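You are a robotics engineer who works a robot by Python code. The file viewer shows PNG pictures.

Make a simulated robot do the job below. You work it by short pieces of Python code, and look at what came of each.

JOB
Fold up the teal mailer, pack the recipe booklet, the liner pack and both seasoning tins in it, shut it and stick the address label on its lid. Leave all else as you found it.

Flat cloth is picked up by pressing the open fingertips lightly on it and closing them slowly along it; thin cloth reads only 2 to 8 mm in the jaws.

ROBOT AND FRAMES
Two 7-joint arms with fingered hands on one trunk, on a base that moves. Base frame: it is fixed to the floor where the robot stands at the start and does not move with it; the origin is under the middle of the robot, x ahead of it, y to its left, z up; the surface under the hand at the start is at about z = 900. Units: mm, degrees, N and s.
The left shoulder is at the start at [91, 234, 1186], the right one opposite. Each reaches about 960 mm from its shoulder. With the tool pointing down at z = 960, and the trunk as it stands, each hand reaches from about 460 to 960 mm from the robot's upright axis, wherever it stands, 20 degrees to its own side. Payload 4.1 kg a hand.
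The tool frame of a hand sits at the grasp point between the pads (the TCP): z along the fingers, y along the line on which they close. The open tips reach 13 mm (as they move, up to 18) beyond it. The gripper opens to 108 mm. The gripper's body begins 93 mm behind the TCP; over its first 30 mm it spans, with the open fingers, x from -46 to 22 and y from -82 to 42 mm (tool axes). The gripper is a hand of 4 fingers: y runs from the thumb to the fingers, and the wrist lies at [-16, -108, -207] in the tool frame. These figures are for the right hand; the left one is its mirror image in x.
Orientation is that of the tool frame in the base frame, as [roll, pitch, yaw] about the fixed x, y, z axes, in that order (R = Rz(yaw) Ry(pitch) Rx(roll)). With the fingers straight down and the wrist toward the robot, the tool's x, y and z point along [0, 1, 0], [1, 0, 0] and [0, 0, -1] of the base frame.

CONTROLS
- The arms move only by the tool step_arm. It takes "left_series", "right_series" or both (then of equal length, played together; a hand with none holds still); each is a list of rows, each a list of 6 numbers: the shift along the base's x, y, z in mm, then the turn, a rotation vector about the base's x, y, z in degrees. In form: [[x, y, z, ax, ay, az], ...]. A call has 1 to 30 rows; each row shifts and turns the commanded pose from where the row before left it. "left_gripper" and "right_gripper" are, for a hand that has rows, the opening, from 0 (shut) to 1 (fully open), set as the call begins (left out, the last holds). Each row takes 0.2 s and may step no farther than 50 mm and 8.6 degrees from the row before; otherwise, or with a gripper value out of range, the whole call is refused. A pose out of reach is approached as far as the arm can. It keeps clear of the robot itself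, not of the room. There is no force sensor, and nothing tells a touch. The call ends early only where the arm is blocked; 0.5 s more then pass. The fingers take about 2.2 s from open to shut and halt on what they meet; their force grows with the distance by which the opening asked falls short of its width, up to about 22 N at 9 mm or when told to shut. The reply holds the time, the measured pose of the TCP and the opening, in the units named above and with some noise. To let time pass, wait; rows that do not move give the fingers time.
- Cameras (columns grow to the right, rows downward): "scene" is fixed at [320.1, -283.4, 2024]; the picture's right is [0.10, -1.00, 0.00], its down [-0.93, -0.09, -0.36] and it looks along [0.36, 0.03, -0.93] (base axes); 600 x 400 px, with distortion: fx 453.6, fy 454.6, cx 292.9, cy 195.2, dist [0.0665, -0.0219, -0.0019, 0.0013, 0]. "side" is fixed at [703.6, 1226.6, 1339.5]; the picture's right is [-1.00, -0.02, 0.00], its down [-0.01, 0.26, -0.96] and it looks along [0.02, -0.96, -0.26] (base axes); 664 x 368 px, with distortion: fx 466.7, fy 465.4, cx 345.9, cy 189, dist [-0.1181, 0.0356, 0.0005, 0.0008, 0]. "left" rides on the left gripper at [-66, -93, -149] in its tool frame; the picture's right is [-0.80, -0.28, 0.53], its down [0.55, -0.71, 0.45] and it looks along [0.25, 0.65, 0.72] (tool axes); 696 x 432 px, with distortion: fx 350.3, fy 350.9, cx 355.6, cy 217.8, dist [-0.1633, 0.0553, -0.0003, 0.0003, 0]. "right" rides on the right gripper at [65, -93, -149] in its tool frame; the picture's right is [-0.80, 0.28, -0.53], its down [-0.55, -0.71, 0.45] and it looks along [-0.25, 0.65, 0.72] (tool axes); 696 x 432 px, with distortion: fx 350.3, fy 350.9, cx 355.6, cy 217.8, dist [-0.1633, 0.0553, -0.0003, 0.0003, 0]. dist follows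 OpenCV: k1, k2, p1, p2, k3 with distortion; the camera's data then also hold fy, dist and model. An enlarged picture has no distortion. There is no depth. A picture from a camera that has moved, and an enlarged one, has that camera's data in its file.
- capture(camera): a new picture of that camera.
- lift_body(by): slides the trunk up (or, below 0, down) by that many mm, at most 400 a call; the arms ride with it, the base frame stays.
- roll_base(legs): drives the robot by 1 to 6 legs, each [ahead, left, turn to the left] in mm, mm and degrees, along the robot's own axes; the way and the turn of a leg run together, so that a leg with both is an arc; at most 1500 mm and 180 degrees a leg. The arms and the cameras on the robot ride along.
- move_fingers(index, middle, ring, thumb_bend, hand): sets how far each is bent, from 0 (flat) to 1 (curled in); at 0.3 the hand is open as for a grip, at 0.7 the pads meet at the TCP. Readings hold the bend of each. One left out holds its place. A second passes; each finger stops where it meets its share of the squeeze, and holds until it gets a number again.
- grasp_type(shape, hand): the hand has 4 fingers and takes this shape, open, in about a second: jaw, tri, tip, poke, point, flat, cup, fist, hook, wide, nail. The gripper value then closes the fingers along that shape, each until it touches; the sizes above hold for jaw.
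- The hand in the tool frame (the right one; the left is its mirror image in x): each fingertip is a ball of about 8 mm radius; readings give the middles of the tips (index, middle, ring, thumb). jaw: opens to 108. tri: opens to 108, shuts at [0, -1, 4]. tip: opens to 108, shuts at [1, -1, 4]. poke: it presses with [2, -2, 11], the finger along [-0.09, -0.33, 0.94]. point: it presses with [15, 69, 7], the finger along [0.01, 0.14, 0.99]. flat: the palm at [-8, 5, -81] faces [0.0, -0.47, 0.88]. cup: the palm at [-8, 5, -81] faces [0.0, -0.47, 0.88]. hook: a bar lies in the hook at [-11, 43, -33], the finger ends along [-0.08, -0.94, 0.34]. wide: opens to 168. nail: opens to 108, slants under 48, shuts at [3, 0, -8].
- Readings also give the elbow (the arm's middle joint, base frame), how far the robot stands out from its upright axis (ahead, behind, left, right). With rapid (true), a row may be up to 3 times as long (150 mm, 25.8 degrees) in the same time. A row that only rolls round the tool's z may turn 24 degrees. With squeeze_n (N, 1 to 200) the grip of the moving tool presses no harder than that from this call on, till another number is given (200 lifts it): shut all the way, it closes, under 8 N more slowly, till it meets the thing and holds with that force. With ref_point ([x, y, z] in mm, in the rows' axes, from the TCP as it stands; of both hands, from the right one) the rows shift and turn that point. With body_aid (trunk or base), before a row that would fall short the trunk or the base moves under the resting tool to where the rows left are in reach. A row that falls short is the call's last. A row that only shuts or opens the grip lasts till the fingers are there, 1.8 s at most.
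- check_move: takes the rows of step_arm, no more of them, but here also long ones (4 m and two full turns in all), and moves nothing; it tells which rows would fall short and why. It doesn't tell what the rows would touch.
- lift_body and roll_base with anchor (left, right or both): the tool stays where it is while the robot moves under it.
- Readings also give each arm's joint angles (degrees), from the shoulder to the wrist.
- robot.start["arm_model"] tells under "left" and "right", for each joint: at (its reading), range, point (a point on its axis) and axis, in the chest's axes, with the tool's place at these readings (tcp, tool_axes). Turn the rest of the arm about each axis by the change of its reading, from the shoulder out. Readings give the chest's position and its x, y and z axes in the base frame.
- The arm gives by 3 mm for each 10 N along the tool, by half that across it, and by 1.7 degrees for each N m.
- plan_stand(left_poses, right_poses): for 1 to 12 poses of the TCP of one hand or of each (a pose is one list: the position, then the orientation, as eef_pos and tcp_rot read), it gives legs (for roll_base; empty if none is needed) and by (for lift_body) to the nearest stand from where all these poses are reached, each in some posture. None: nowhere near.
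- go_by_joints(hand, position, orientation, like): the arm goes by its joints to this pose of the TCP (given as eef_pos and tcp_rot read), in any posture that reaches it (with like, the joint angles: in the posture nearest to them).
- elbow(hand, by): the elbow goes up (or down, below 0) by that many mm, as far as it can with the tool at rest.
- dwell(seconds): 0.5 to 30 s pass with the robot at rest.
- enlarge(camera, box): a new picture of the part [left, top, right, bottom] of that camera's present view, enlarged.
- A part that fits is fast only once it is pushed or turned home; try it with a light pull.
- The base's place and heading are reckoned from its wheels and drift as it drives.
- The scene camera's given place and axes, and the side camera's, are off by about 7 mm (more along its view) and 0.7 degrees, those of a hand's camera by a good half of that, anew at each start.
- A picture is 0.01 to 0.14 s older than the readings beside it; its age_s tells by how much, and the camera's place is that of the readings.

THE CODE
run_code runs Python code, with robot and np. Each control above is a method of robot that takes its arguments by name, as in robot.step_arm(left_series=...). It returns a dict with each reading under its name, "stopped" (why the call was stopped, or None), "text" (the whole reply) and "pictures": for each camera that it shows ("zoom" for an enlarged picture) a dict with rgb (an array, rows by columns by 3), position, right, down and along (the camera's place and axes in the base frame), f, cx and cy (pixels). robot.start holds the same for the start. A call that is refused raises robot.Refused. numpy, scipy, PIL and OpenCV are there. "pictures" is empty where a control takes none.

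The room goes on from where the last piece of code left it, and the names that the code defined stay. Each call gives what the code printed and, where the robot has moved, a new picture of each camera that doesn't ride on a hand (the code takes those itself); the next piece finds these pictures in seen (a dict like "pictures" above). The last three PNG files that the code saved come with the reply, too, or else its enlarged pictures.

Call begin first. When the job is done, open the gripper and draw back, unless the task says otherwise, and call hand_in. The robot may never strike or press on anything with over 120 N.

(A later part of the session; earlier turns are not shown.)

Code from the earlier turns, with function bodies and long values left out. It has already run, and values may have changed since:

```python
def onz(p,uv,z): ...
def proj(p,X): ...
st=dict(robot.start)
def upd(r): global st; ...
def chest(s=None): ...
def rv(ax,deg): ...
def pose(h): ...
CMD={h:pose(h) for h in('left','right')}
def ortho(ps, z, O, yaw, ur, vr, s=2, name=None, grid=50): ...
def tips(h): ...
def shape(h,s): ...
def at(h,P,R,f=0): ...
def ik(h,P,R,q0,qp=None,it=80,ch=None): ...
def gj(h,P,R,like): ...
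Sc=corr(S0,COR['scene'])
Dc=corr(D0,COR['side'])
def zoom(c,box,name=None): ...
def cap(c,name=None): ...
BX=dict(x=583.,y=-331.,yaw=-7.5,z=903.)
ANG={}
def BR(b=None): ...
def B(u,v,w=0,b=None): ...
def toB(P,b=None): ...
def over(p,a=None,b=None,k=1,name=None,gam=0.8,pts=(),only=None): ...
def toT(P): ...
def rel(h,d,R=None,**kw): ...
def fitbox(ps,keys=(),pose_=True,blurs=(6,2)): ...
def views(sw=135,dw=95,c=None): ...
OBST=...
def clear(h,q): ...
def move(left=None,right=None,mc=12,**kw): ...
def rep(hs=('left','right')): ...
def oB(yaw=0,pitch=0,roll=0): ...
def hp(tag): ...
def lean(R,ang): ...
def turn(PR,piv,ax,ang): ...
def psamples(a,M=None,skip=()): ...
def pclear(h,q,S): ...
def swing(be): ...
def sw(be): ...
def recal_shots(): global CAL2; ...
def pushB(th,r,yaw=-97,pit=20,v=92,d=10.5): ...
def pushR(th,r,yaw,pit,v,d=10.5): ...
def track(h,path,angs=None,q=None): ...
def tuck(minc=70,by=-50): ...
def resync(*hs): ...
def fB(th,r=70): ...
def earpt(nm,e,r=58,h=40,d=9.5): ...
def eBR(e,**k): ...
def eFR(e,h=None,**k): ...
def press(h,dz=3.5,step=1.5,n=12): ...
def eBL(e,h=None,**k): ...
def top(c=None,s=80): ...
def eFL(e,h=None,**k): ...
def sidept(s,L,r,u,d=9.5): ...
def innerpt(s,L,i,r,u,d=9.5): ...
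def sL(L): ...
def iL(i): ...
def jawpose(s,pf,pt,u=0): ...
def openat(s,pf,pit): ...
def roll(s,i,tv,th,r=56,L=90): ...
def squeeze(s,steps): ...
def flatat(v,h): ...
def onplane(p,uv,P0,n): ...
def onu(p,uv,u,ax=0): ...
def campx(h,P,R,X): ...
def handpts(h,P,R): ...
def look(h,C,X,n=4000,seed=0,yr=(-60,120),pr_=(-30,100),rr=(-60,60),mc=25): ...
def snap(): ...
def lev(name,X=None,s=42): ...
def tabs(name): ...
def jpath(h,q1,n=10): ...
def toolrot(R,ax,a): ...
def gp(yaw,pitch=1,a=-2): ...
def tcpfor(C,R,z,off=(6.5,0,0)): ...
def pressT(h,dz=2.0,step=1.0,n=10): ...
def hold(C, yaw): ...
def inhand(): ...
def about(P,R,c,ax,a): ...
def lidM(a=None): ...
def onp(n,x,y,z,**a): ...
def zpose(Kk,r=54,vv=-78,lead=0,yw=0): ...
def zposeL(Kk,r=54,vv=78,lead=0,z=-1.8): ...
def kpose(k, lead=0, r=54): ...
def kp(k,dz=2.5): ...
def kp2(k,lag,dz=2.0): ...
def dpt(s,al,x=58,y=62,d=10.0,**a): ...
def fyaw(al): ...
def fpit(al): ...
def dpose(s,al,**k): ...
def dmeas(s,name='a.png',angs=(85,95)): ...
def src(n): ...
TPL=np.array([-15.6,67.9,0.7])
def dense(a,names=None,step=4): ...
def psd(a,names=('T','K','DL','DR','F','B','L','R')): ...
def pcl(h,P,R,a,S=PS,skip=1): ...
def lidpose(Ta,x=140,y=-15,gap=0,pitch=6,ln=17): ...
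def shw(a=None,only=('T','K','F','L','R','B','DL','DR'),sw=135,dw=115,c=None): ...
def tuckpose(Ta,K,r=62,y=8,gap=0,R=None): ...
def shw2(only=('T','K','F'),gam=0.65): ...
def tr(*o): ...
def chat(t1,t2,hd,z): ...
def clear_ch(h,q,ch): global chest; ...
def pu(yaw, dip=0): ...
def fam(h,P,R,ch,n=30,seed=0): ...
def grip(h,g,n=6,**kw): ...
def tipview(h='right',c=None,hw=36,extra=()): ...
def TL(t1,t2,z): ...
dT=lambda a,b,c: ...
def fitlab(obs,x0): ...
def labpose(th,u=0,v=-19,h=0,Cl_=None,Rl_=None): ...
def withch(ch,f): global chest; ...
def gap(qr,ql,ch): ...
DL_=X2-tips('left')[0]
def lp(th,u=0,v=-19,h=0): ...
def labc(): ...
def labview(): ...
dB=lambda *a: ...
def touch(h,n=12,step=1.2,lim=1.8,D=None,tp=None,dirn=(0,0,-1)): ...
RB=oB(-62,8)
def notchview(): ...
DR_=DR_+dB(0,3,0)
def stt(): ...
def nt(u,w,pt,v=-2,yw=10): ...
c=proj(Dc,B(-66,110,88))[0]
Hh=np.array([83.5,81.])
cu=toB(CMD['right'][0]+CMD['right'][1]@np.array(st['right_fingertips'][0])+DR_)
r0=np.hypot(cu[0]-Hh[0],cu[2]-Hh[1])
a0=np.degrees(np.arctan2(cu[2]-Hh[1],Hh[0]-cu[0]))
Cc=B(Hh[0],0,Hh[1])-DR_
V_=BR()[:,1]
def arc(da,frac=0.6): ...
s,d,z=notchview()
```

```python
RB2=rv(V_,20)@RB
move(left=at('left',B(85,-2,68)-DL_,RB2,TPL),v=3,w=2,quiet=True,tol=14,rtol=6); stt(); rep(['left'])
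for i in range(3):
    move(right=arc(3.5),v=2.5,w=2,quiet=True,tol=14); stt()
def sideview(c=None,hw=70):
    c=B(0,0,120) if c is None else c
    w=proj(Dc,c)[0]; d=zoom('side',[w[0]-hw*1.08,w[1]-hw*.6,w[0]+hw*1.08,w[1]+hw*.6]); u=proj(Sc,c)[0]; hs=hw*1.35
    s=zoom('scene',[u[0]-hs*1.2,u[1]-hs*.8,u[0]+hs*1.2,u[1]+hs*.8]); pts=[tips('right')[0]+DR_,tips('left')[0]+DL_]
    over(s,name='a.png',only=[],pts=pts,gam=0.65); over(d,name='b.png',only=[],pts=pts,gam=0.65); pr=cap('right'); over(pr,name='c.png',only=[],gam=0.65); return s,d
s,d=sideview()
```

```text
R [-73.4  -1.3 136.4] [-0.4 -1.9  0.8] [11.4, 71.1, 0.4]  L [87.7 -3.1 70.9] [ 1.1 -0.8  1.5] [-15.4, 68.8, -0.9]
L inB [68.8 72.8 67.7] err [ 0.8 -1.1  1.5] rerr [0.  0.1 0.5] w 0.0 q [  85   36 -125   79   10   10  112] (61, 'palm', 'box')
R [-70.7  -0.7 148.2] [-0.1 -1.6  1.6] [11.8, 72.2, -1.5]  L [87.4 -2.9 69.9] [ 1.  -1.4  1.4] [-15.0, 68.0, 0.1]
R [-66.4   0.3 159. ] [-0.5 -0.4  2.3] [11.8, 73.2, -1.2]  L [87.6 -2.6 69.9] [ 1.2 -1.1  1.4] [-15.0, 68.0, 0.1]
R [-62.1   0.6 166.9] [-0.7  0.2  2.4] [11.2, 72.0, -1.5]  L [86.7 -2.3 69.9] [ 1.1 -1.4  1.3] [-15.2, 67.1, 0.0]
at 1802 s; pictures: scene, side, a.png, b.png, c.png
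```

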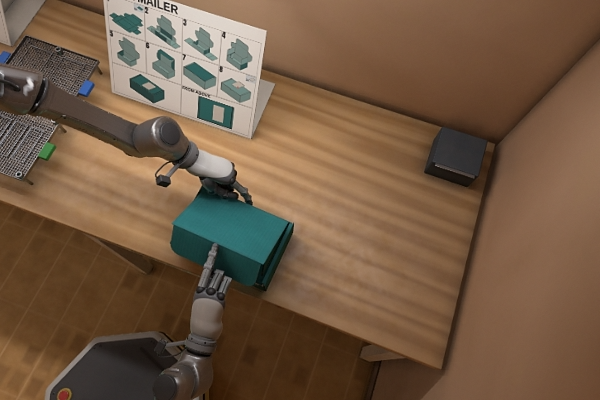

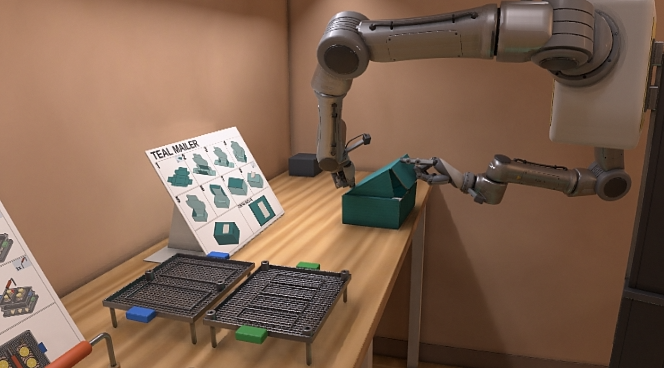

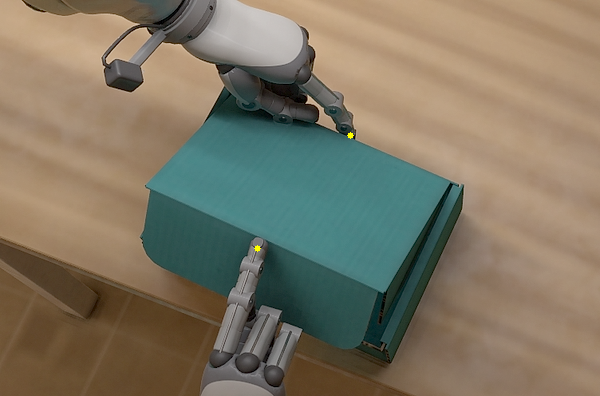

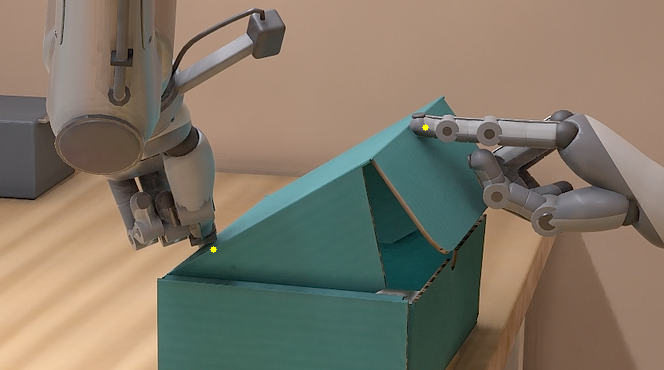

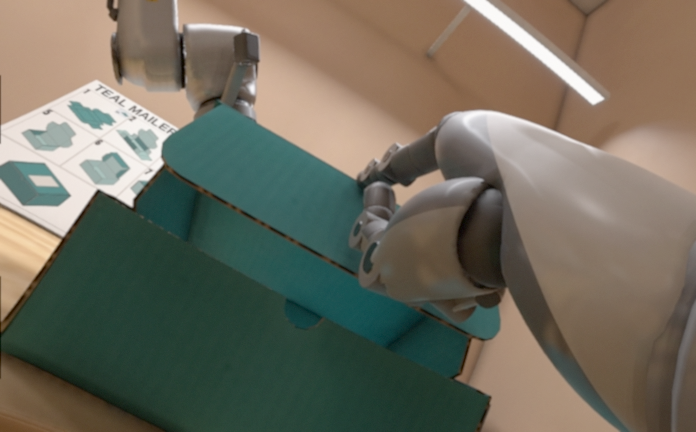

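```python
rel('right',dB(-12,0,4),v=2,quiet=True,tol=14)
rel('left',dB(15,0,5),v=4,quiet=True,tol=14,rtol=6)
rel('right',dB(-55,0,0),v=10,quiet=True,tol=14)
move(left=at('left',B(130,60,130)-DL_,RB2,TPL),v=12,quiet=True,rtol=6)
move(left=at('left',B(100,200,170)-DL_,RB,TPL),v=20,w=3,rtol=6)
ANG.update(T=56,K=80)
v=views(110,80,B(0,0,80)); fitbox(v,keys=('T','K')); over(v[0],name='a.png',only=['T','K','F','L','R','B']); over(v[1],name='b.png',only=['T','K','F','L','R','B'])
pr=cap('right'); over(pr,name='c.png',only=[],gam=0.65)
```

```text
L inB [ 86.2 277.9 159.6] err [ 2.3  1.7 -1.6] rerr [-0.3 -0.1  0.1] w 103.9 q [  83   71 -118  105   -6   -2   96] (177, 'palm', 'card2')
box T [620.3  38.6] yaw -16.6 {'F': 89, 'B': 91, 'DL': 91, 'T': 68, 'BR': 90, 'FR': 90, 'BL': 89, 'FL': 91, 'L': 90, 'Li': 180, 'Ls': 84, 'R': 90, 'Ri': 180, 'Rs': 90, 'K': 81, 'DR': 94}
at 1811 s; pictures: scene, side, a.png, b.png, c.png
```

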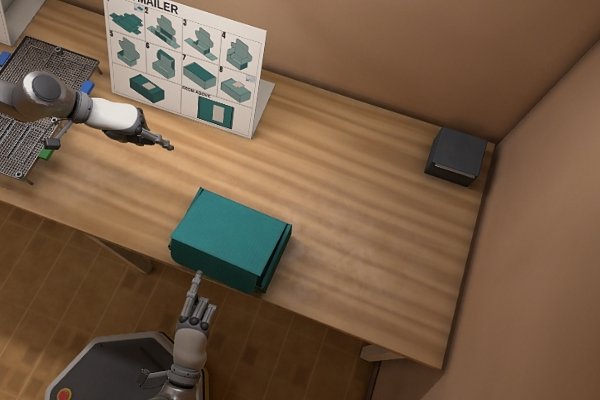

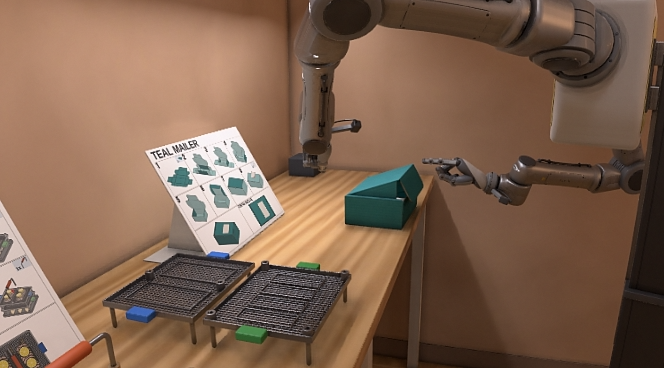

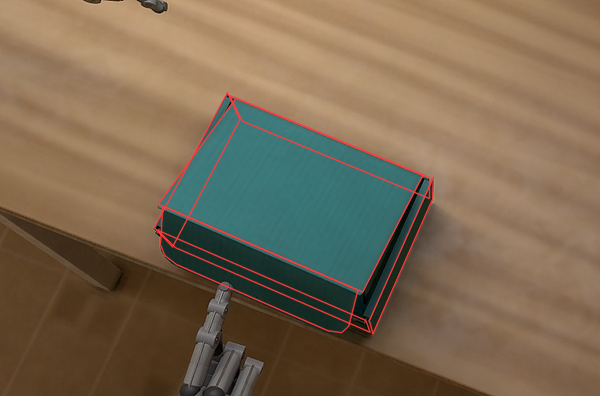

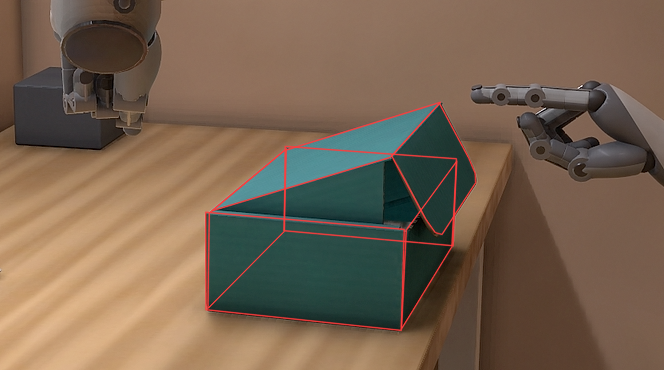

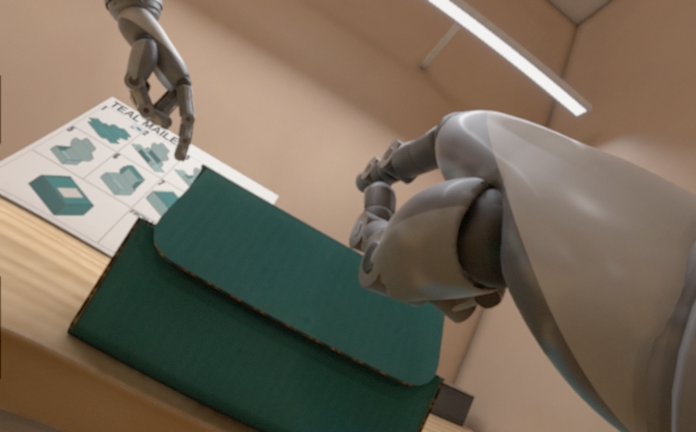

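```python
shape('right','point'); upd(robot.dwell(seconds=2.5)); print(st['right_fingertips'])
TR=np.array(st['right_fingertips'][0]); V_=BR()[:,1]
def nt(u,w,pt,v=0,yw=8): return at('right',B(u,v,w)-DR_,oB(yw,pt),TR)
def na(al,pt,r=165): return nt(81-r*np.cos(np.radians(al)),82+r*np.sin(np.radians(al)),pt)
path=[nt(-135,150,72),nt(-130,56,72),nt(-96,56,72),nt(-95,94,72),nt(-84,108,72),na(20,72),na(35,72),na(50,70),na(60,68)]
track('right',path)
for p in path[:2]: move(right=p,v=20,quiet=True)
move(right=path[2],v=5); stt()
s,d=sideview(B(-40,0,90),55)
```

```text
[[15.4, 66.9, 0.0], [-11.2, -7.0, -60.6], [-27.0, -10.5, -68.1], [11.0, 33.3, -29.5]]
0 [-11  35 -46 119  61  35 -48] 0.0 (141, 'palm', 'box') (119, 'palm', 'K')
1 [ -4  32 -56  98  53  50 -37] 0.0 (112, 'palm', 'table') (106, 'palm', 'K')
2 [ -1  30 -55  95  54  48 -37] 0.0 (80, 'palm', 'table') (74, 'palm', 'K')
3 [ -3  32 -51 104  57  42 -41] 0.0 (94, 'palm', 'box') (66, 'palm', 'K')
4 [ -3  31 -49 106  59  39 -43] 0.0 (83, 'palm', 'box') (57, 'palm', 'K')
5 [ -4  31 -45 111  63  33 -47] 0.0 (79, 'palm', 'box') (60, 'palm', 'K')
6 [ -4  28 -38 116  69  23 -54] 0.0 (82, 'palm', 'box') (62, 'palm', 'K')
7 [ -9   9 -18 120  79  -6 -71] 0.1 (79, 'palm', 'box') (58, 'palm', 'K')
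8 [ -8  -4 -11 120  63 -19 -62] 0.0 (83, 'palm', 'box') (51, 'palm', 'K')
R inB [-109.3  -14.1   -5.9] err [ 0.3 -1.2  0.9] rerr [-0.  -0.1  0.1] w 103.8 q [ -1  30 -55  95  54  48 -37] (83, 'palm', 'table')
R [-95.6  -1.1  57.3] [ 0.6 -1.1  0.9] [15.4, 67.3, -0.2]  L [111.9 197.5 168.6] [ 0.6  2.6 -2.2] [-15.2, 67.1, 0.0]
at 1819 s; pictures: scene, side, a.png, b.png, c.png
```

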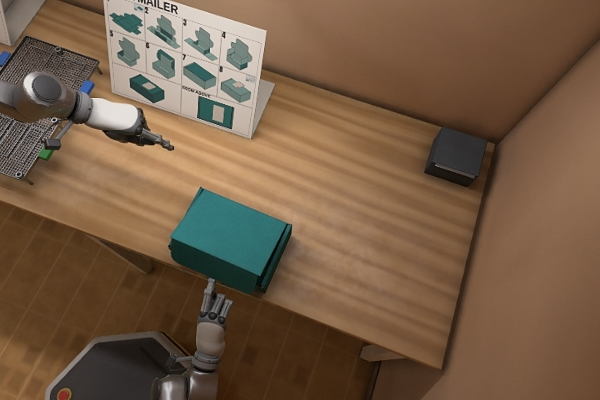

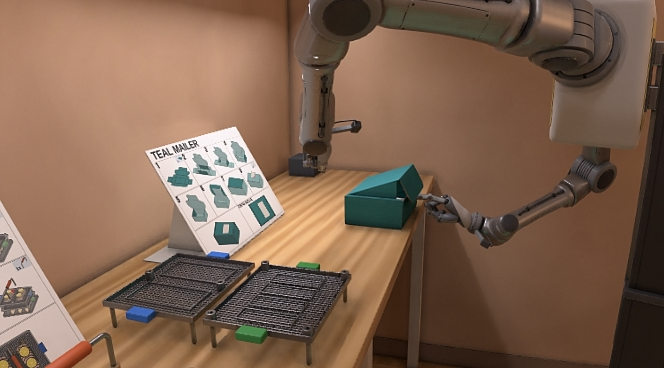

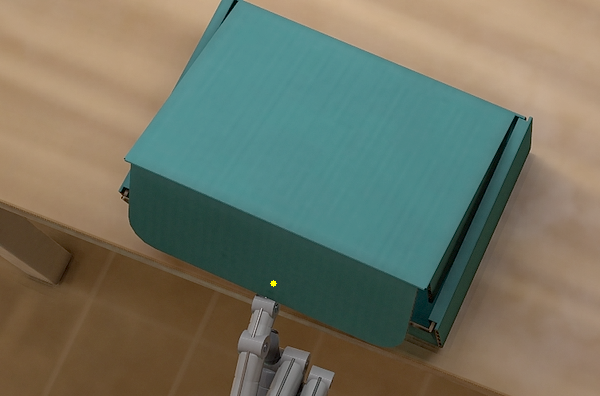

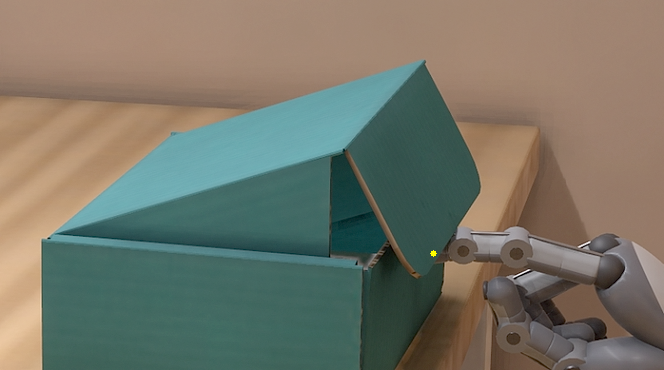

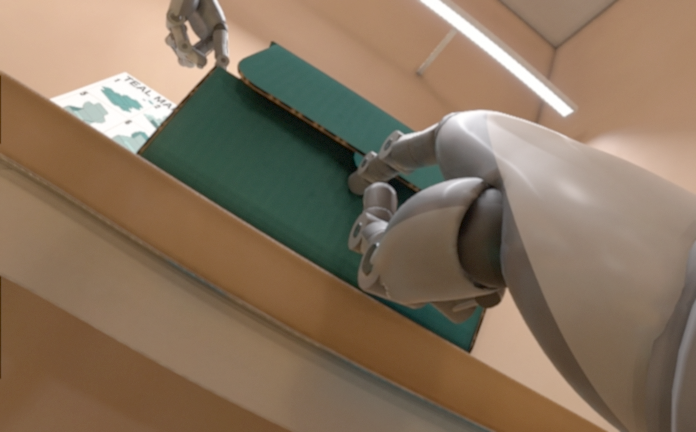

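```python
def na(al,pt,yw,r=165,v=0): return nt(81-r*np.cos(np.radians(al)),82+r*np.sin(np.radians(al)),pt,v=v,yw=yw)
path=[nt(-95,94,72),nt(-84,108,72,yw=5),na(20,72,0),na(35,73,-5),na(45,74,-10),na(60,72,-12),na(75,68,-14),na(90,64,-16),na(105,60,-18)]
track('right',path)
for p in path[:5]: move(right=p,v=5,w=2,quiet=True)
stt(); s,d=sideview(B(0,0,130),75)
```

```text
0 [ -3  31 -51 103  57  41 -41] 0.0 (94, 'palm', 'box') (66, 'palm', 'K')
1 [ -5  28 -47 106  59  38 -46] 0.0 (85, 'palm', 'box') (60, 'palm', 'K')
2 [ -8  23 -41 112  64  32 -57] 0.0 (84, 'palm', 'box') (66, 'palm', 'K')
3 [-10  15 -34 116  69  25 -68] 0.0 (85, 'palm', 'box') (68, 'palm', 'K')
4 [-10   8 -31 117  71  23 -76] 0.0 (77, 'palm', 'box') (61, 'palm', 'K')
5 [-12 -10 -16 118  84   2 -98] 0.2 (76, 'cam', 'box') (50, 'palm', 'K')
6 [-10 -23  -8 116  49 -12 -79] 50.6 (60, 'cam', 'box') (34, 'palm', 'K')
7 [ -1 -23  -4 110  22 -11 -59] 97.9 (38, 'cam', 'box') (22, 'cam', 'K')
8 [  8 -23   3 102  -1 -10 -42] 152.9 (34, 'cam', 'box') (-6, 'cam', 'K')
R [-34.1  -1.  197.5] [ 0.8 -0.9 -2.2] [15.0, 68.2, 0.3]  L [112.2 198.1 168.5] [ 0.8  3.1 -2.3] [-15.2, 67.1, 0.0]
at 1828 s; pictures: scene, side, a.png, b.png, c.png
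```

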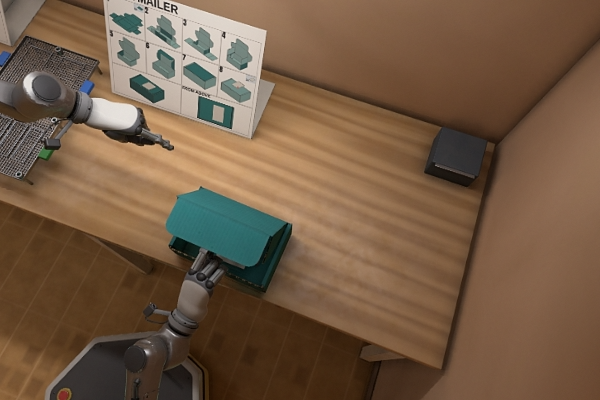

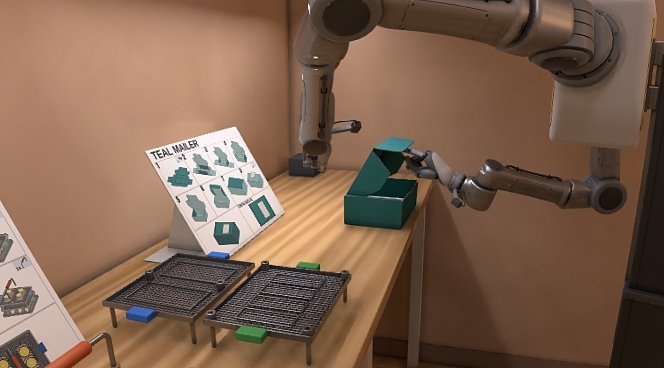

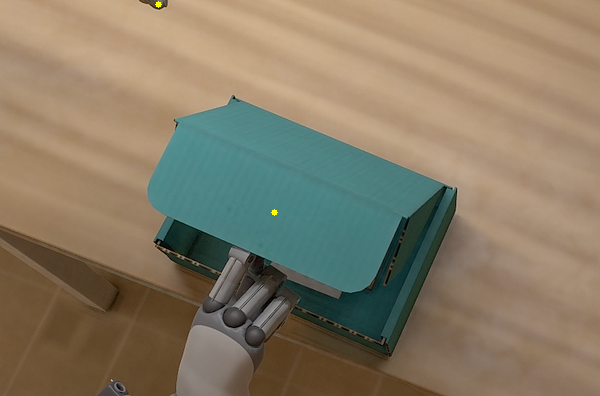

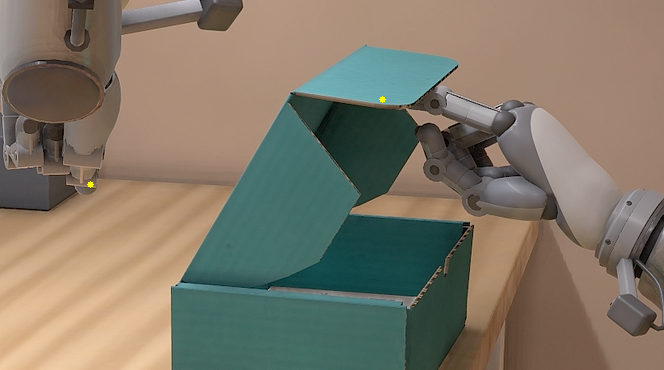

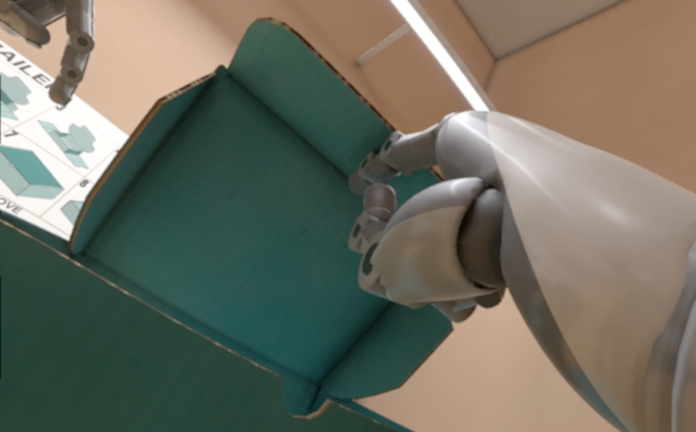

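```python
upd(robot.elbow(hand='right',by=110)); rep(['right'])
def li(Ta,pt,yw,v=-10,x=142): 
    p,_=onp('T',x,v,7.5,T=Ta); return at('right',p-DR_,oB(yw,pt),TR)
path=[li(26,74,-10),li(15,72,-10),li(0,68,-10),li(-15,64,-10),li(-35,60,-10)]
track('right',path,angs=[dict(T=t,K=72) for t in(26,15,0,-15,-35)])
```

```text
R inB [-49.6  -9.3 133.7] err [ 1.7 -3.  -1.5] rerr [-0.4  0.2 -0.1] w 0.3 q [ 28  39 -78 119 102  80 -81] (79, 'palm', 'box')
0 [ 32  38 -75 114 106  78 -78] 0.0 (49, 'palm', 'box') (19, 'palm', 'K')
1 [ 34  38 -73 114 112  76 -80] 0.0 (44, 'cam', 'box') (29, 'palm', 'K')
2 [ 38  37 -70 112 121  73 -82] 0.0 (35, 'cam', 'box') (38, 'cam', 'F')
3 [ 42  36 -68 109 129  70 -84] 0.0 (40, 'cam', 'box') (42, 'cam', 'F')
4 [ 45  33 -67 100 135  66 -83] 0.0 (26, 'wrist', 'box') (27, 'wrist', 'F')
at 1830 s; pictures: scene, side
```

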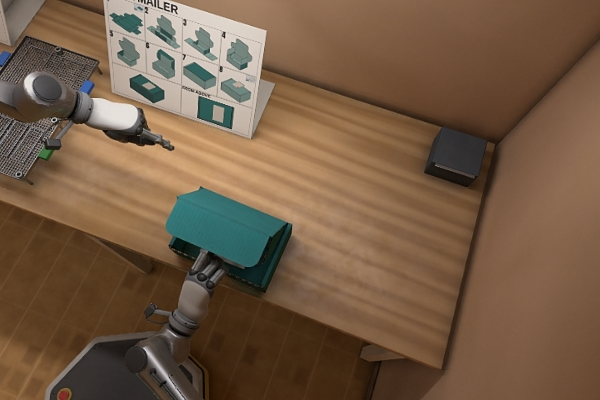

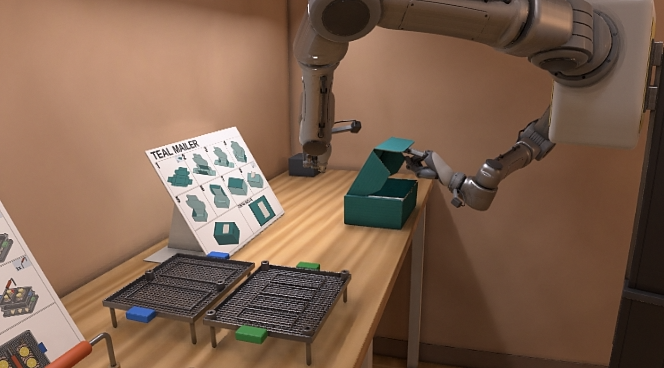

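```python
path=[li(26,74,-8),li(18,73,-4),li(10,70,0),li(0,66,4),li(-12,58,8),li(-24,50,12),li(-36,42,15)]
track('right',path,angs=[dict(T=t,K=72) for t in(26,18,10,0,-12,-24,-36)])
for p in path[:4]: move(right=p,v=6,w=2,quiet=True)
ANG.update(T=1,K=76)
def ov(c=None,sw=120,dw=105,only=('T','K','F','L','R','B')):
    v=views(sw,dw,B(30,0,110) if c is None else c); pts=[tips('right')[0]+DR_,tips('left')[0]+DL_]
    over(v[0],name='a.png',only=only,pts=pts,gam=0.7); over(v[1],name='b.png',only=only,pts=pts,gam=0.7); return v
v=ov(); stt()
```

```text
0 [ 32  39 -75 114 106  76 -76] 0.0 (49, 'palm', 'box') (19, 'palm', 'K')
1 [ 35  41 -75 114 109  72 -73] 0.0 (49, 'cuff', 'box') (26, 'palm', 'K')
2 [ 38  43 -75 114 115  66 -72] 0.0 (49, 'cuff', 'box') (33, 'palm', 'K')
3 [ 42  46 -74 113 121  60 -70] 0.0 (48, 'wrist7', 'box') (38, 'palm', 'K')
4 [ 49  48 -74 112 135  52 -72] 0.0 (64, 'wrist7', 'box') (32, 'palm', 'DR')
5 [ 57  50 -76 108 147  43 -74] 0.0 (84, 'wrist7', 'box') (24, 'palm', 'DR')
6 [ 65  50 -81 101 160  34 -76] 0.0 (101, 'wrist7', 'box') (19, 'palm', 'DR')
R [ 70.5 -12.7 224.9] [-0.1 -1.6  0.1] [14.3, 67.5, 0.3]  L [112.  197.4 168.6] [ 0.7  2.4 -2.2] [-15.2, 67.1, 0.0]
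at 1835 s; pictures: scene, side, a.png, b.png
```

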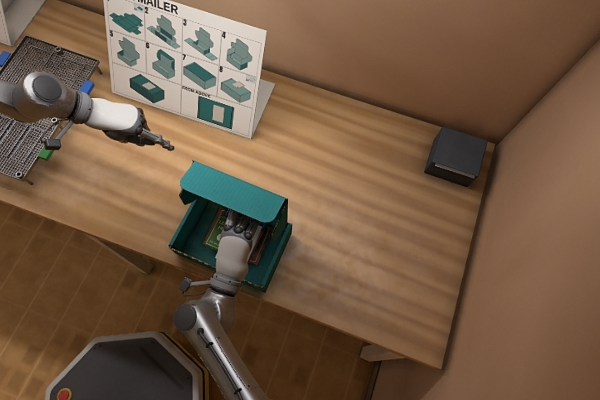

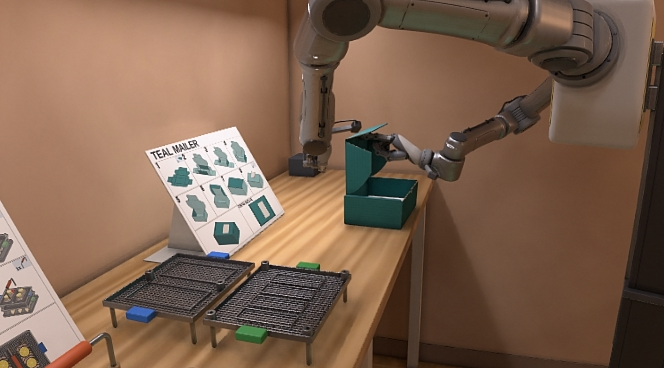

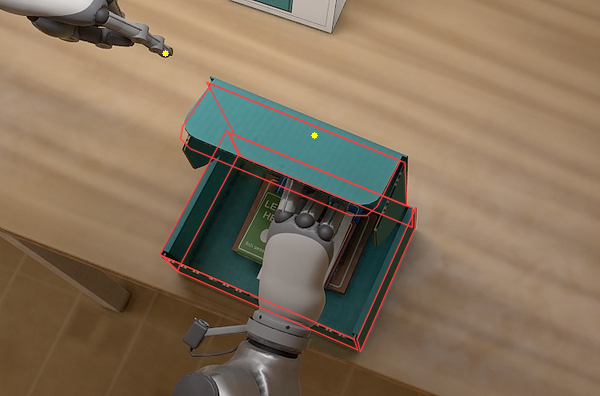

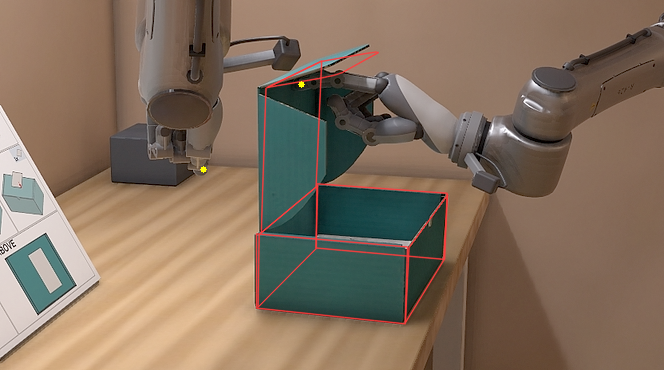

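```python
for p in path[4:6]: move(right=p,v=6,w=2,quiet=True)
ANG.update(T=-25,K=74); v=ov(); stt()
```

```text
R [130.6 -12.3 216.4] [ 1.7 -1.5  0.6] [14.4, 66.7, 0.7]  L [112.  197.5 168.6] [ 0.7  2.5 -2.2] [-15.2, 67.1, 0.0]
at 1838 s; pictures: scene, side, a.png, b.png
```

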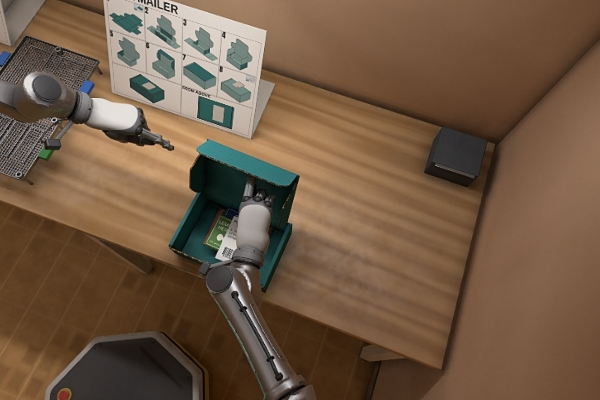

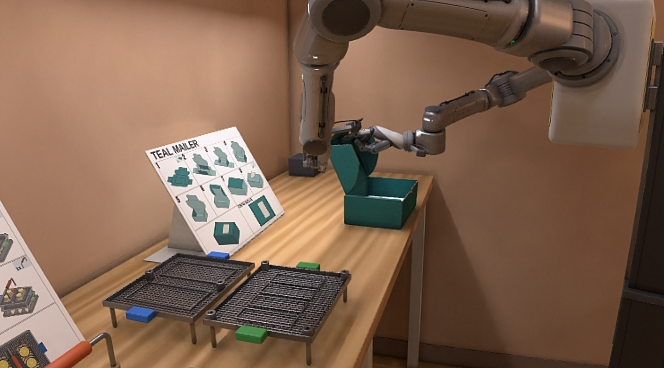

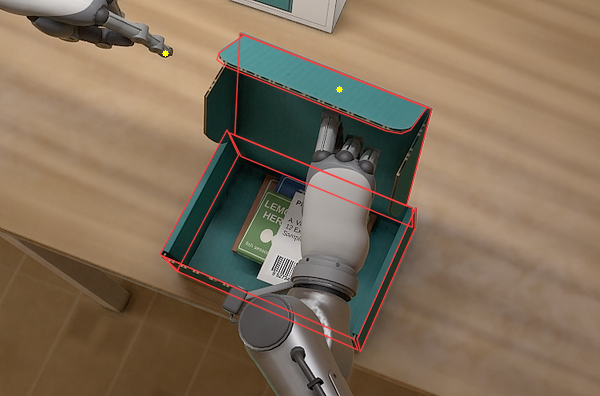

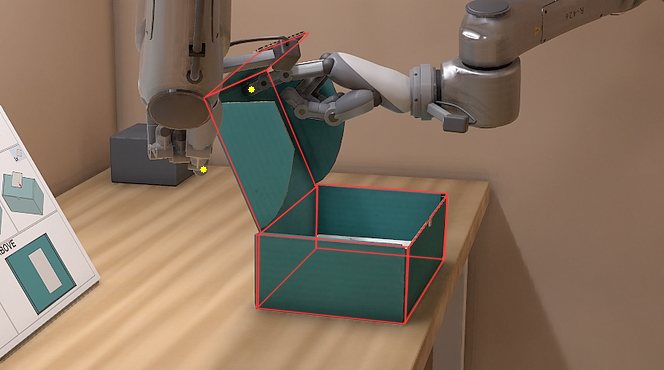

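```python
path=[li(-35,48,12),li(-46,46,12)]
track('right',path,angs=[dict(T=t,K=74) for t in(-35,-46)])
for p in path: move(right=p,v=6,w=2,quiet=True)
upd(robot.dwell(seconds=0.5)); rep(['right'])
for p in [li(-35,48,12),li(-20,52,10),li(-5,60,8,x=135)]: move(right=p,v=6,w=2,quiet=True)
ANG.update(T=-15,K=74); v=ov(); stt()
```

```text
0 [ 58  47 -77 102 150  40 -74] 0.0 (79, 'wrist', 'box') (22, 'palm', 'DR')
1 [ 60  45 -78  97 152  37 -74] 0.0 (70, 'wrist', 'box') (20, 'palm', 'DR')
R inB [139.3 -31.3 141. ] err [ 1.4 -2.2  0.1] rerr [-0.2 -0.1  0.1] w 103.6 q [ 60  45 -78  97 151  38 -74] (71, 'wrist', 'box')
R [ 84.5 -11.6 219.1] [ 1.7 -1.1  0.4] [14.6, 68.2, 0.1]  L [112.1 197.4 168.5] [ 0.8  2.4 -2.3] [-15.2, 67.1, 0.0]
at 1846 s; pictures: scene, side, a.png, b.png
```

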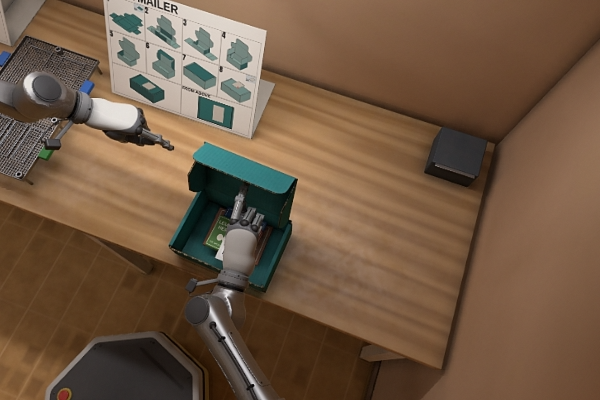

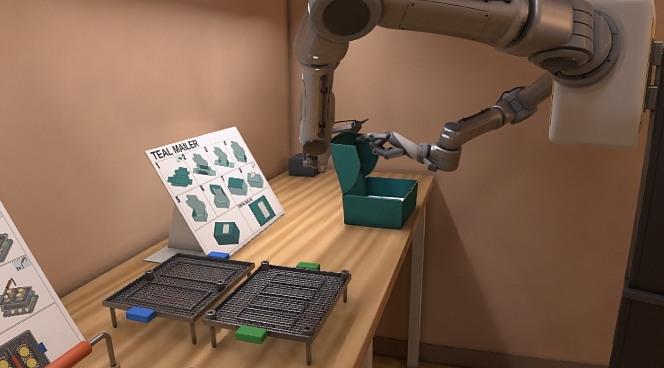

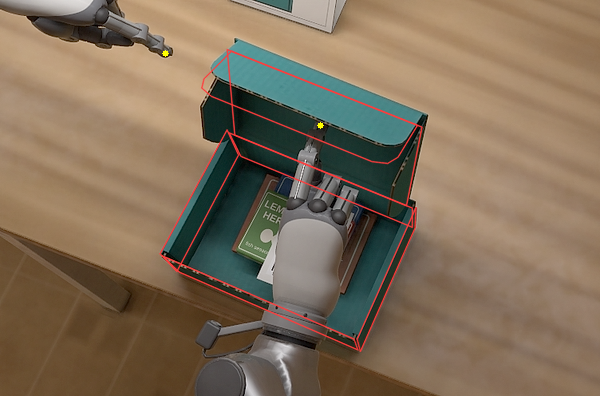

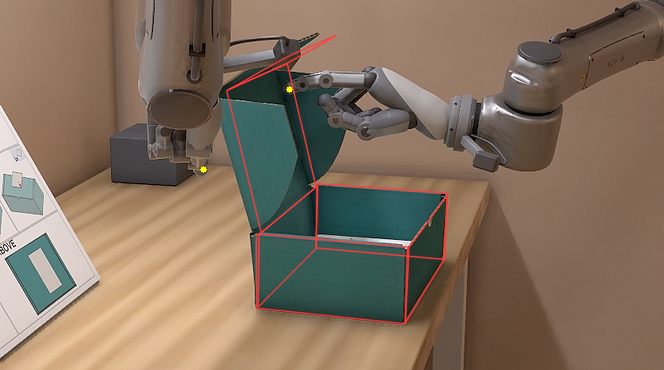

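```python
p1=at('right',B(0,-30,225)-DR_,oB(8,55),TR); p2=at('right',B(-30,-190,220)-DR_,oB(15,45),TR)
track('right',[p1,p2])
move(right=p1,v=20,quiet=True); move(right=p2,v=25)
ANG.update(T=-14,B=86,K=72)
v=views(110,100,B(30,0,100)); fitbox(v,keys=('T','K','B')); over(v[1],name='b.png',only=('T','K','F','L','R','B'),gam=0.7)
c=proj(Sc,B(0,0,40))[0]; s=zoom('scene',[c[0]-66,c[1]-44,c[0]+66,c[1]+44]); over(s,name='a.png',only=('F','L','R','B'),gam=0.6)
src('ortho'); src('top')
```

```text
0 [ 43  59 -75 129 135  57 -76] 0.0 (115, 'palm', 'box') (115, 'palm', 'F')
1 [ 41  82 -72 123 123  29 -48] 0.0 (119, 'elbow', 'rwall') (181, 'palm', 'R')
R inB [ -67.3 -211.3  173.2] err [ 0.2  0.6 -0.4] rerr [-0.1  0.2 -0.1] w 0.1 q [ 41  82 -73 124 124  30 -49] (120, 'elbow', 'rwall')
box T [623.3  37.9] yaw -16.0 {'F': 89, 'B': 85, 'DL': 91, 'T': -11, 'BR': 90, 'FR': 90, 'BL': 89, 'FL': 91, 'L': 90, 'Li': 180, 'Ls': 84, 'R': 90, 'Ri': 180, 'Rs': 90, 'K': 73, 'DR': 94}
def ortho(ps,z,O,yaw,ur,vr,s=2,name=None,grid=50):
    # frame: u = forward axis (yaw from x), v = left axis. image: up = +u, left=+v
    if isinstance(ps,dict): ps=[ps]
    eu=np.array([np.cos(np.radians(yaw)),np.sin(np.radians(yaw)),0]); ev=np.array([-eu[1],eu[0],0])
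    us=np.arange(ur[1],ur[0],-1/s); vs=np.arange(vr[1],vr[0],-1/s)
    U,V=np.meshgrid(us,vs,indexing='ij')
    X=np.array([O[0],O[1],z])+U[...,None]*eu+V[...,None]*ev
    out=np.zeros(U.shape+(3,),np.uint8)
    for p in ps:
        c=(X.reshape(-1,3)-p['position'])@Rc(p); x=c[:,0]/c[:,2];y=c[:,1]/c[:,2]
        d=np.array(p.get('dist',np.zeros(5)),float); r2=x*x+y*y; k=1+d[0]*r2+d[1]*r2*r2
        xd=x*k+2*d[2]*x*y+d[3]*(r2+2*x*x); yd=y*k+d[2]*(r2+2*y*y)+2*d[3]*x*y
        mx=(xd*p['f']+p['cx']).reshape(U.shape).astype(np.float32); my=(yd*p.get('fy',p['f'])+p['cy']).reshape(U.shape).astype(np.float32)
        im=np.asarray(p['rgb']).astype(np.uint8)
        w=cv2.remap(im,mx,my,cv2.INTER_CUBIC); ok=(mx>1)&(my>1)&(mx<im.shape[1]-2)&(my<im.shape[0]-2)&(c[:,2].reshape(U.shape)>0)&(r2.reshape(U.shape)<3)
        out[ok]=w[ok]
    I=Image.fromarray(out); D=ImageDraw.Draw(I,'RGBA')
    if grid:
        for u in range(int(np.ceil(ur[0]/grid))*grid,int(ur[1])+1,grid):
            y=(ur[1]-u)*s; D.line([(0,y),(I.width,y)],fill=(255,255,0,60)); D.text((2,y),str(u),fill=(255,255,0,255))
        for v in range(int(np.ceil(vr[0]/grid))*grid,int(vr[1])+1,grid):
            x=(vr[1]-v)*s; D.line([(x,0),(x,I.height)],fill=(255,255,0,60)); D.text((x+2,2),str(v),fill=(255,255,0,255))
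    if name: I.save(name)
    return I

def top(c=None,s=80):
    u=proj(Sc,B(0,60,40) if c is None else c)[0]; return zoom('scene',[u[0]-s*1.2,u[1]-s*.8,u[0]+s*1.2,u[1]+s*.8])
at 1850 s; pictures: scene, side, b.png, a.png
```

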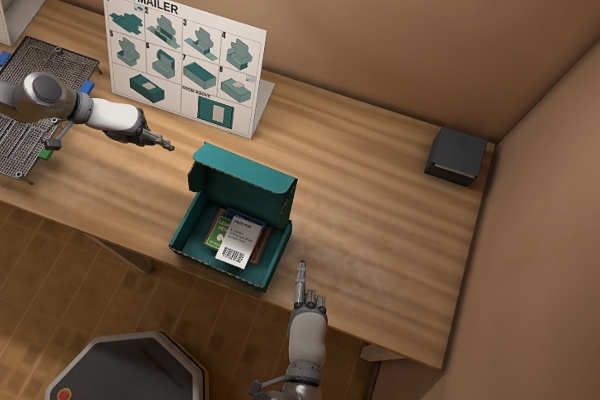

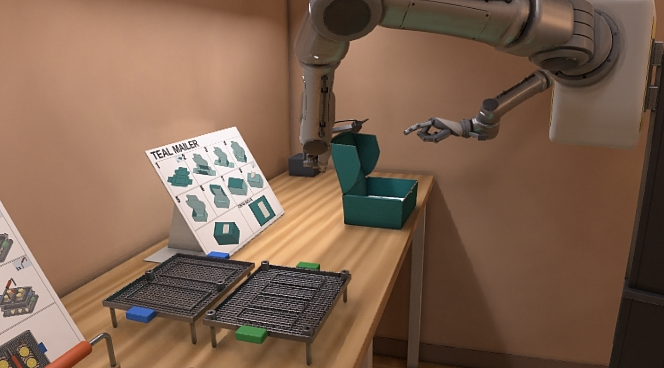

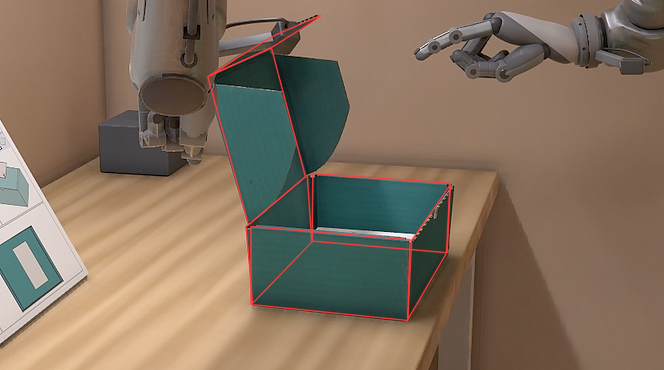

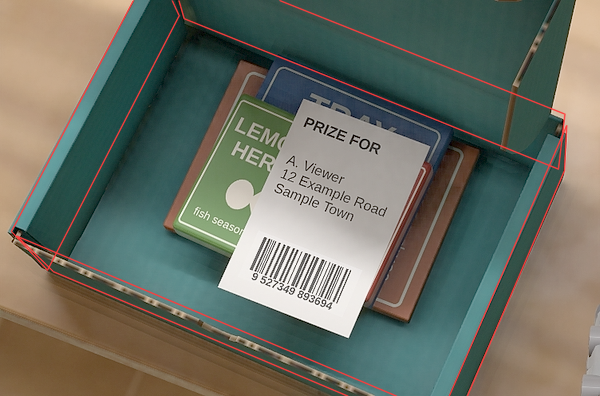

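```python
for nm,uv,w_ in(('far-left',(303,98),36),('far-right',(430,144),36),('near-right',(349,338),36),('near-left',(218,287),36),('green FL',(173,222),35),('green BL',(243,95),35),('red BR',(433,165),35),('booklet FL',(164,228),6),('booklet FR',(408,321),6),('liner BR',(454,129),18),('liner FR',(366,304),18)):
    print(nm,toB(onz(s,uv,903+w_)).round(1))
ortho([s],903+36,B(0,0),BX['yaw'],(-100,100),(-135,135),s=3,name='a.png',grid=20)
c=proj(Dc,B(-10,0,70))[0]; z=zoom('side',[c[0]-40,c[1]-22,c[0]+40,c[1]+22]); over(z,name='b.png',only=[],gam=0.6)
```

```text
far-left [54.5 24.7 36. ]
far-right [ 57.3 -51.2  36. ]
near-right [-58. -55.  36.]
near-left [-59.9  21.3  36. ]
green FL [-36.8  59.8  35. ]
green BL [43.5 56.4 35. ]
red BR [ 47.2 -57.4  35. ]
booklet FL [-36.7  70.7   6. ]
booklet FR [-32.3 -76.    6. ]
liner BR [ 75.3 -57.   18. ]
liner FR [-34.7 -52.8  18. ]
at 1850 s; pictures: a.png, b.png
```

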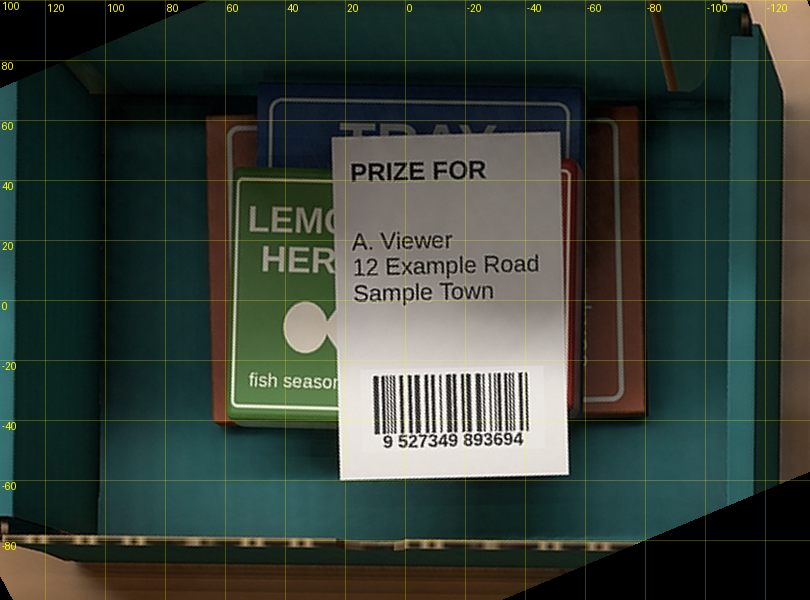

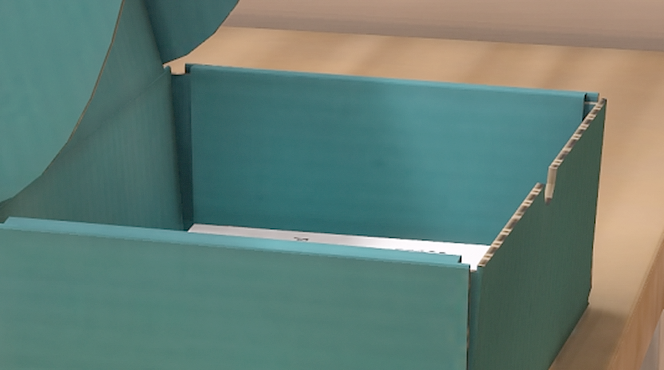

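```python
del OBST['box']
V_=BR()[:,1]
RE=oB(91.6,0)
Pg=B(-55,-16,35)-DR_
F=fam('right',Pg,RE,chest(),n=30)
for q,mg,pts in sorted(F,key=lambda r:-min(r[1],clear('right',r[0])[0]/2))[:6]: print(q.round(),round(mg),toT(pts[3]).round(),clear('right',q),pclear('right',q,psamples(ANG)))
print('left')
ql=np.array(st['left_joint angles'])
for nm,p in(('edge',at('left',B(66,-14,36)-DL_,oB(-25,10),TPL)),('behind',at('left',onp('T',140,10,-10.5)[0]-DL_,rv(V_,32)@oB(-75,6),TPL)),('T40',at('left',onp('T',140,10,-10.5,T=40,B=90)[0]-DL_,rv(V_,10)@oB(-65,6),TPL)),('T78',at('left',onp('T',140,10,-10.5,T=78,B=90)[0]-DL_,oB(-60,8),TPL)),('tuck',at('left',B(-100,0,135)-DL_,oB(-45,30),TPL)),('tuck2',at('left',B(-78,0,104)-DL_,oB(-45,30),TPL))):
    ql,e,pts=ik('left',*p,ql); print(nm,ql.round(),round(e,1),clear('left',ql),pclear('left',ql,psamples(ANG)))
```

```text
[ 58.  41. -78.  71. -63.  57.  94.] 58 [ 305. -224. 1246.] (116, 'palm', 'table') (31, 'wrist7', 'DR')
[ 65.  44. -83.  94. 109. -48. -62.] 50 [ 318. -233. 1294.] (116, 'palm', 'table') (31, 'wrist7', 'DR')
[ 52.  41. -64.  94.  96. -62. -58.] 50 [ 287. -227. 1224.] (116, 'palm', 'table') (31, 'wrist7', 'DR')
[ 47.  37. -57.  70. -81.  69.  98.] 46 [ 284. -205. 1189.] (116, 'palm', 'table') (31, 'wrist7', 'DR')
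[ 43.  32. -45.  69. -91.  77.  98.] 38 [ 274. -186. 1158.] (116, 'palm', 'table') (31, 'wrist7', 'DR')
[  78.   43. -102.   92.  129.  -37.  -73.] 35 [ 357. -212. 1361.] (116, 'palm', 'table') (31, 'wrist7', 'DR')
left
edge [  73.   26. -112.   99.   12.  -65.  120.] 0.0 (106, 'palm', 'table') (31, 'palm', 'DL')
behind [  98.   29. -147.   55.   32.   57.  109.] 0.0 (98, 'housing', 'card2') (61, 'palm', 'K')
T40 [  99.   48. -123.  115.   23.  -15.   96.] 0.0 (267, 'palm', 'table') (16, 'palm', 'K')
T78 [  80.   44. -115.  122.    2.  -45.  100.] 0.0 (194, 'palm', 'table') (69, 'palm', 'DL')
tuck [  60.   34. -111.  122.  -28.  -79.  110.] 0.0 (169, 'housing', 'table') (101, 'palm', 'L')
tuck2 [  59.   34. -112.  116.  -30.  -74.  114.] 0.0 (130, 'housing', 'table') (64, 'palm', 'L')
at 1850 s; pictures: none, as the robot has not moved
```

```python
Ph=B(-60,-200,190)-DR_; qh,e,pts=ik('right',Ph,RE,[50,55,-62,95,105,-60,-62]); print(qh.round(),e,clear('right',qh))
jpath('right',qh,6)
```

```text
[ 60.  60. -56.  89. 117. -79. -73.] 3.97307961730081e-13 (160, 'elbow', 'rwall')
0.0 [ -75. -208.  176.] 110 (120, 'elbow', 'rwall') (182, 'palm', 'R')
0.2 [ -52. -183.  164.] 67 (122, 'elbow', 'rwall') (157, 'palm', 'DR')
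0.3 [ -39. -168.  156.] 47 (126, 'elbow', 'rwall') (128, 'palm', 'DR')
0.5 [ -34. -163.  154.] 48 (131, 'elbow', 'rwall') (105, 'palm', 'DR')
0.7 [ -36. -166.  158.] 58 (139, 'elbow', 'rwall') (93, 'palm', 'DR')
0.8 [ -44. -178.  170.] 63 (148, 'elbow', 'rwall') (94, 'palm', 'DR')
1.0 [ -56. -195.  191.] 80 (160, 'elbow', 'rwall') (106, 'palm', 'DR')
at 1850 s; pictures: none, as the robot has not moved
```

```python
Ph=B(-70,-215,190)-DR_; qh,e,pts=ik('right',Ph,RE,qh)
gj('right',Ph,RE,qh)
for sh in('tip','tri'):
    shape('right',sh); upd(robot.dwell(seconds=2)); print(sh)
    for g in(0.82,0.70,0.64): grip('right',g,6)
pr=cap('right'); over(pr,name='c.png',only=[],gam=0.65)
c=proj(Dc,pose('right')[0])[0]; zoom('side',[c[0]-45,c[1]-38,c[0]+45,c[1]+12],'b.png')
```

```text
R inB [ -66.6 -208.8  190.9] err [-0.7  1.4  0. ] rerr [ 0.2 -0.  -0.1] w 0.1 q [ 60  64 -56  92 118 -78 -74] (150, 'elbow', 'rwall')
tip
0.82 [[-1.0, 51.9, 4.4], [-10.0, -4.6, -51.2], [-27.3, -7.7, -58.6], [-5.7, -52.3, 2.9]] [0.37, 0.93, 0.95, 0.36] 91.1
0.7 [[0.4, 44.4, 3.6], [-10.0, -4.6, -51.2], [-26.1, -9.0, -59.7], [-4.7, -45.6, 2.8]] [0.42, 0.93, 0.95, 0.41] 78.0
0.64 [[-0.8, 41.9, 3.8], [-10.0, -4.6, -51.2], [-26.1, -9.0, -59.7], [-4.8, -41.9, 2.9]] [0.44, 0.93, 0.95, 0.42] 72.0
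tri
0.82 [[9.2, 52.4, 3.9], [-9.2, 52.1, 3.6], [-26.1, -9.0, -59.7], [-5.9, -51.7, 2.2]] [0.37, 0.37, 0.95, 0.39] 85.7
0.7 [[8.7, 46.5, 2.4], [-8.8, 46.0, 4.5], [-26.1, -9.0, -59.7], [-5.2, -45.8, 2.9]] [0.42, 0.42, 0.95, 0.42] 75.1
0.64 [[9.8, 41.5, 4.1], [-8.7, 43.1, 3.8], [-26.1, -9.0, -59.7], [-4.4, -41.7, 2.7]] [0.45, 0.44, 0.95, 0.45] 68.6
at 1871 s; pictures: scene, side, c.png, b.png
```

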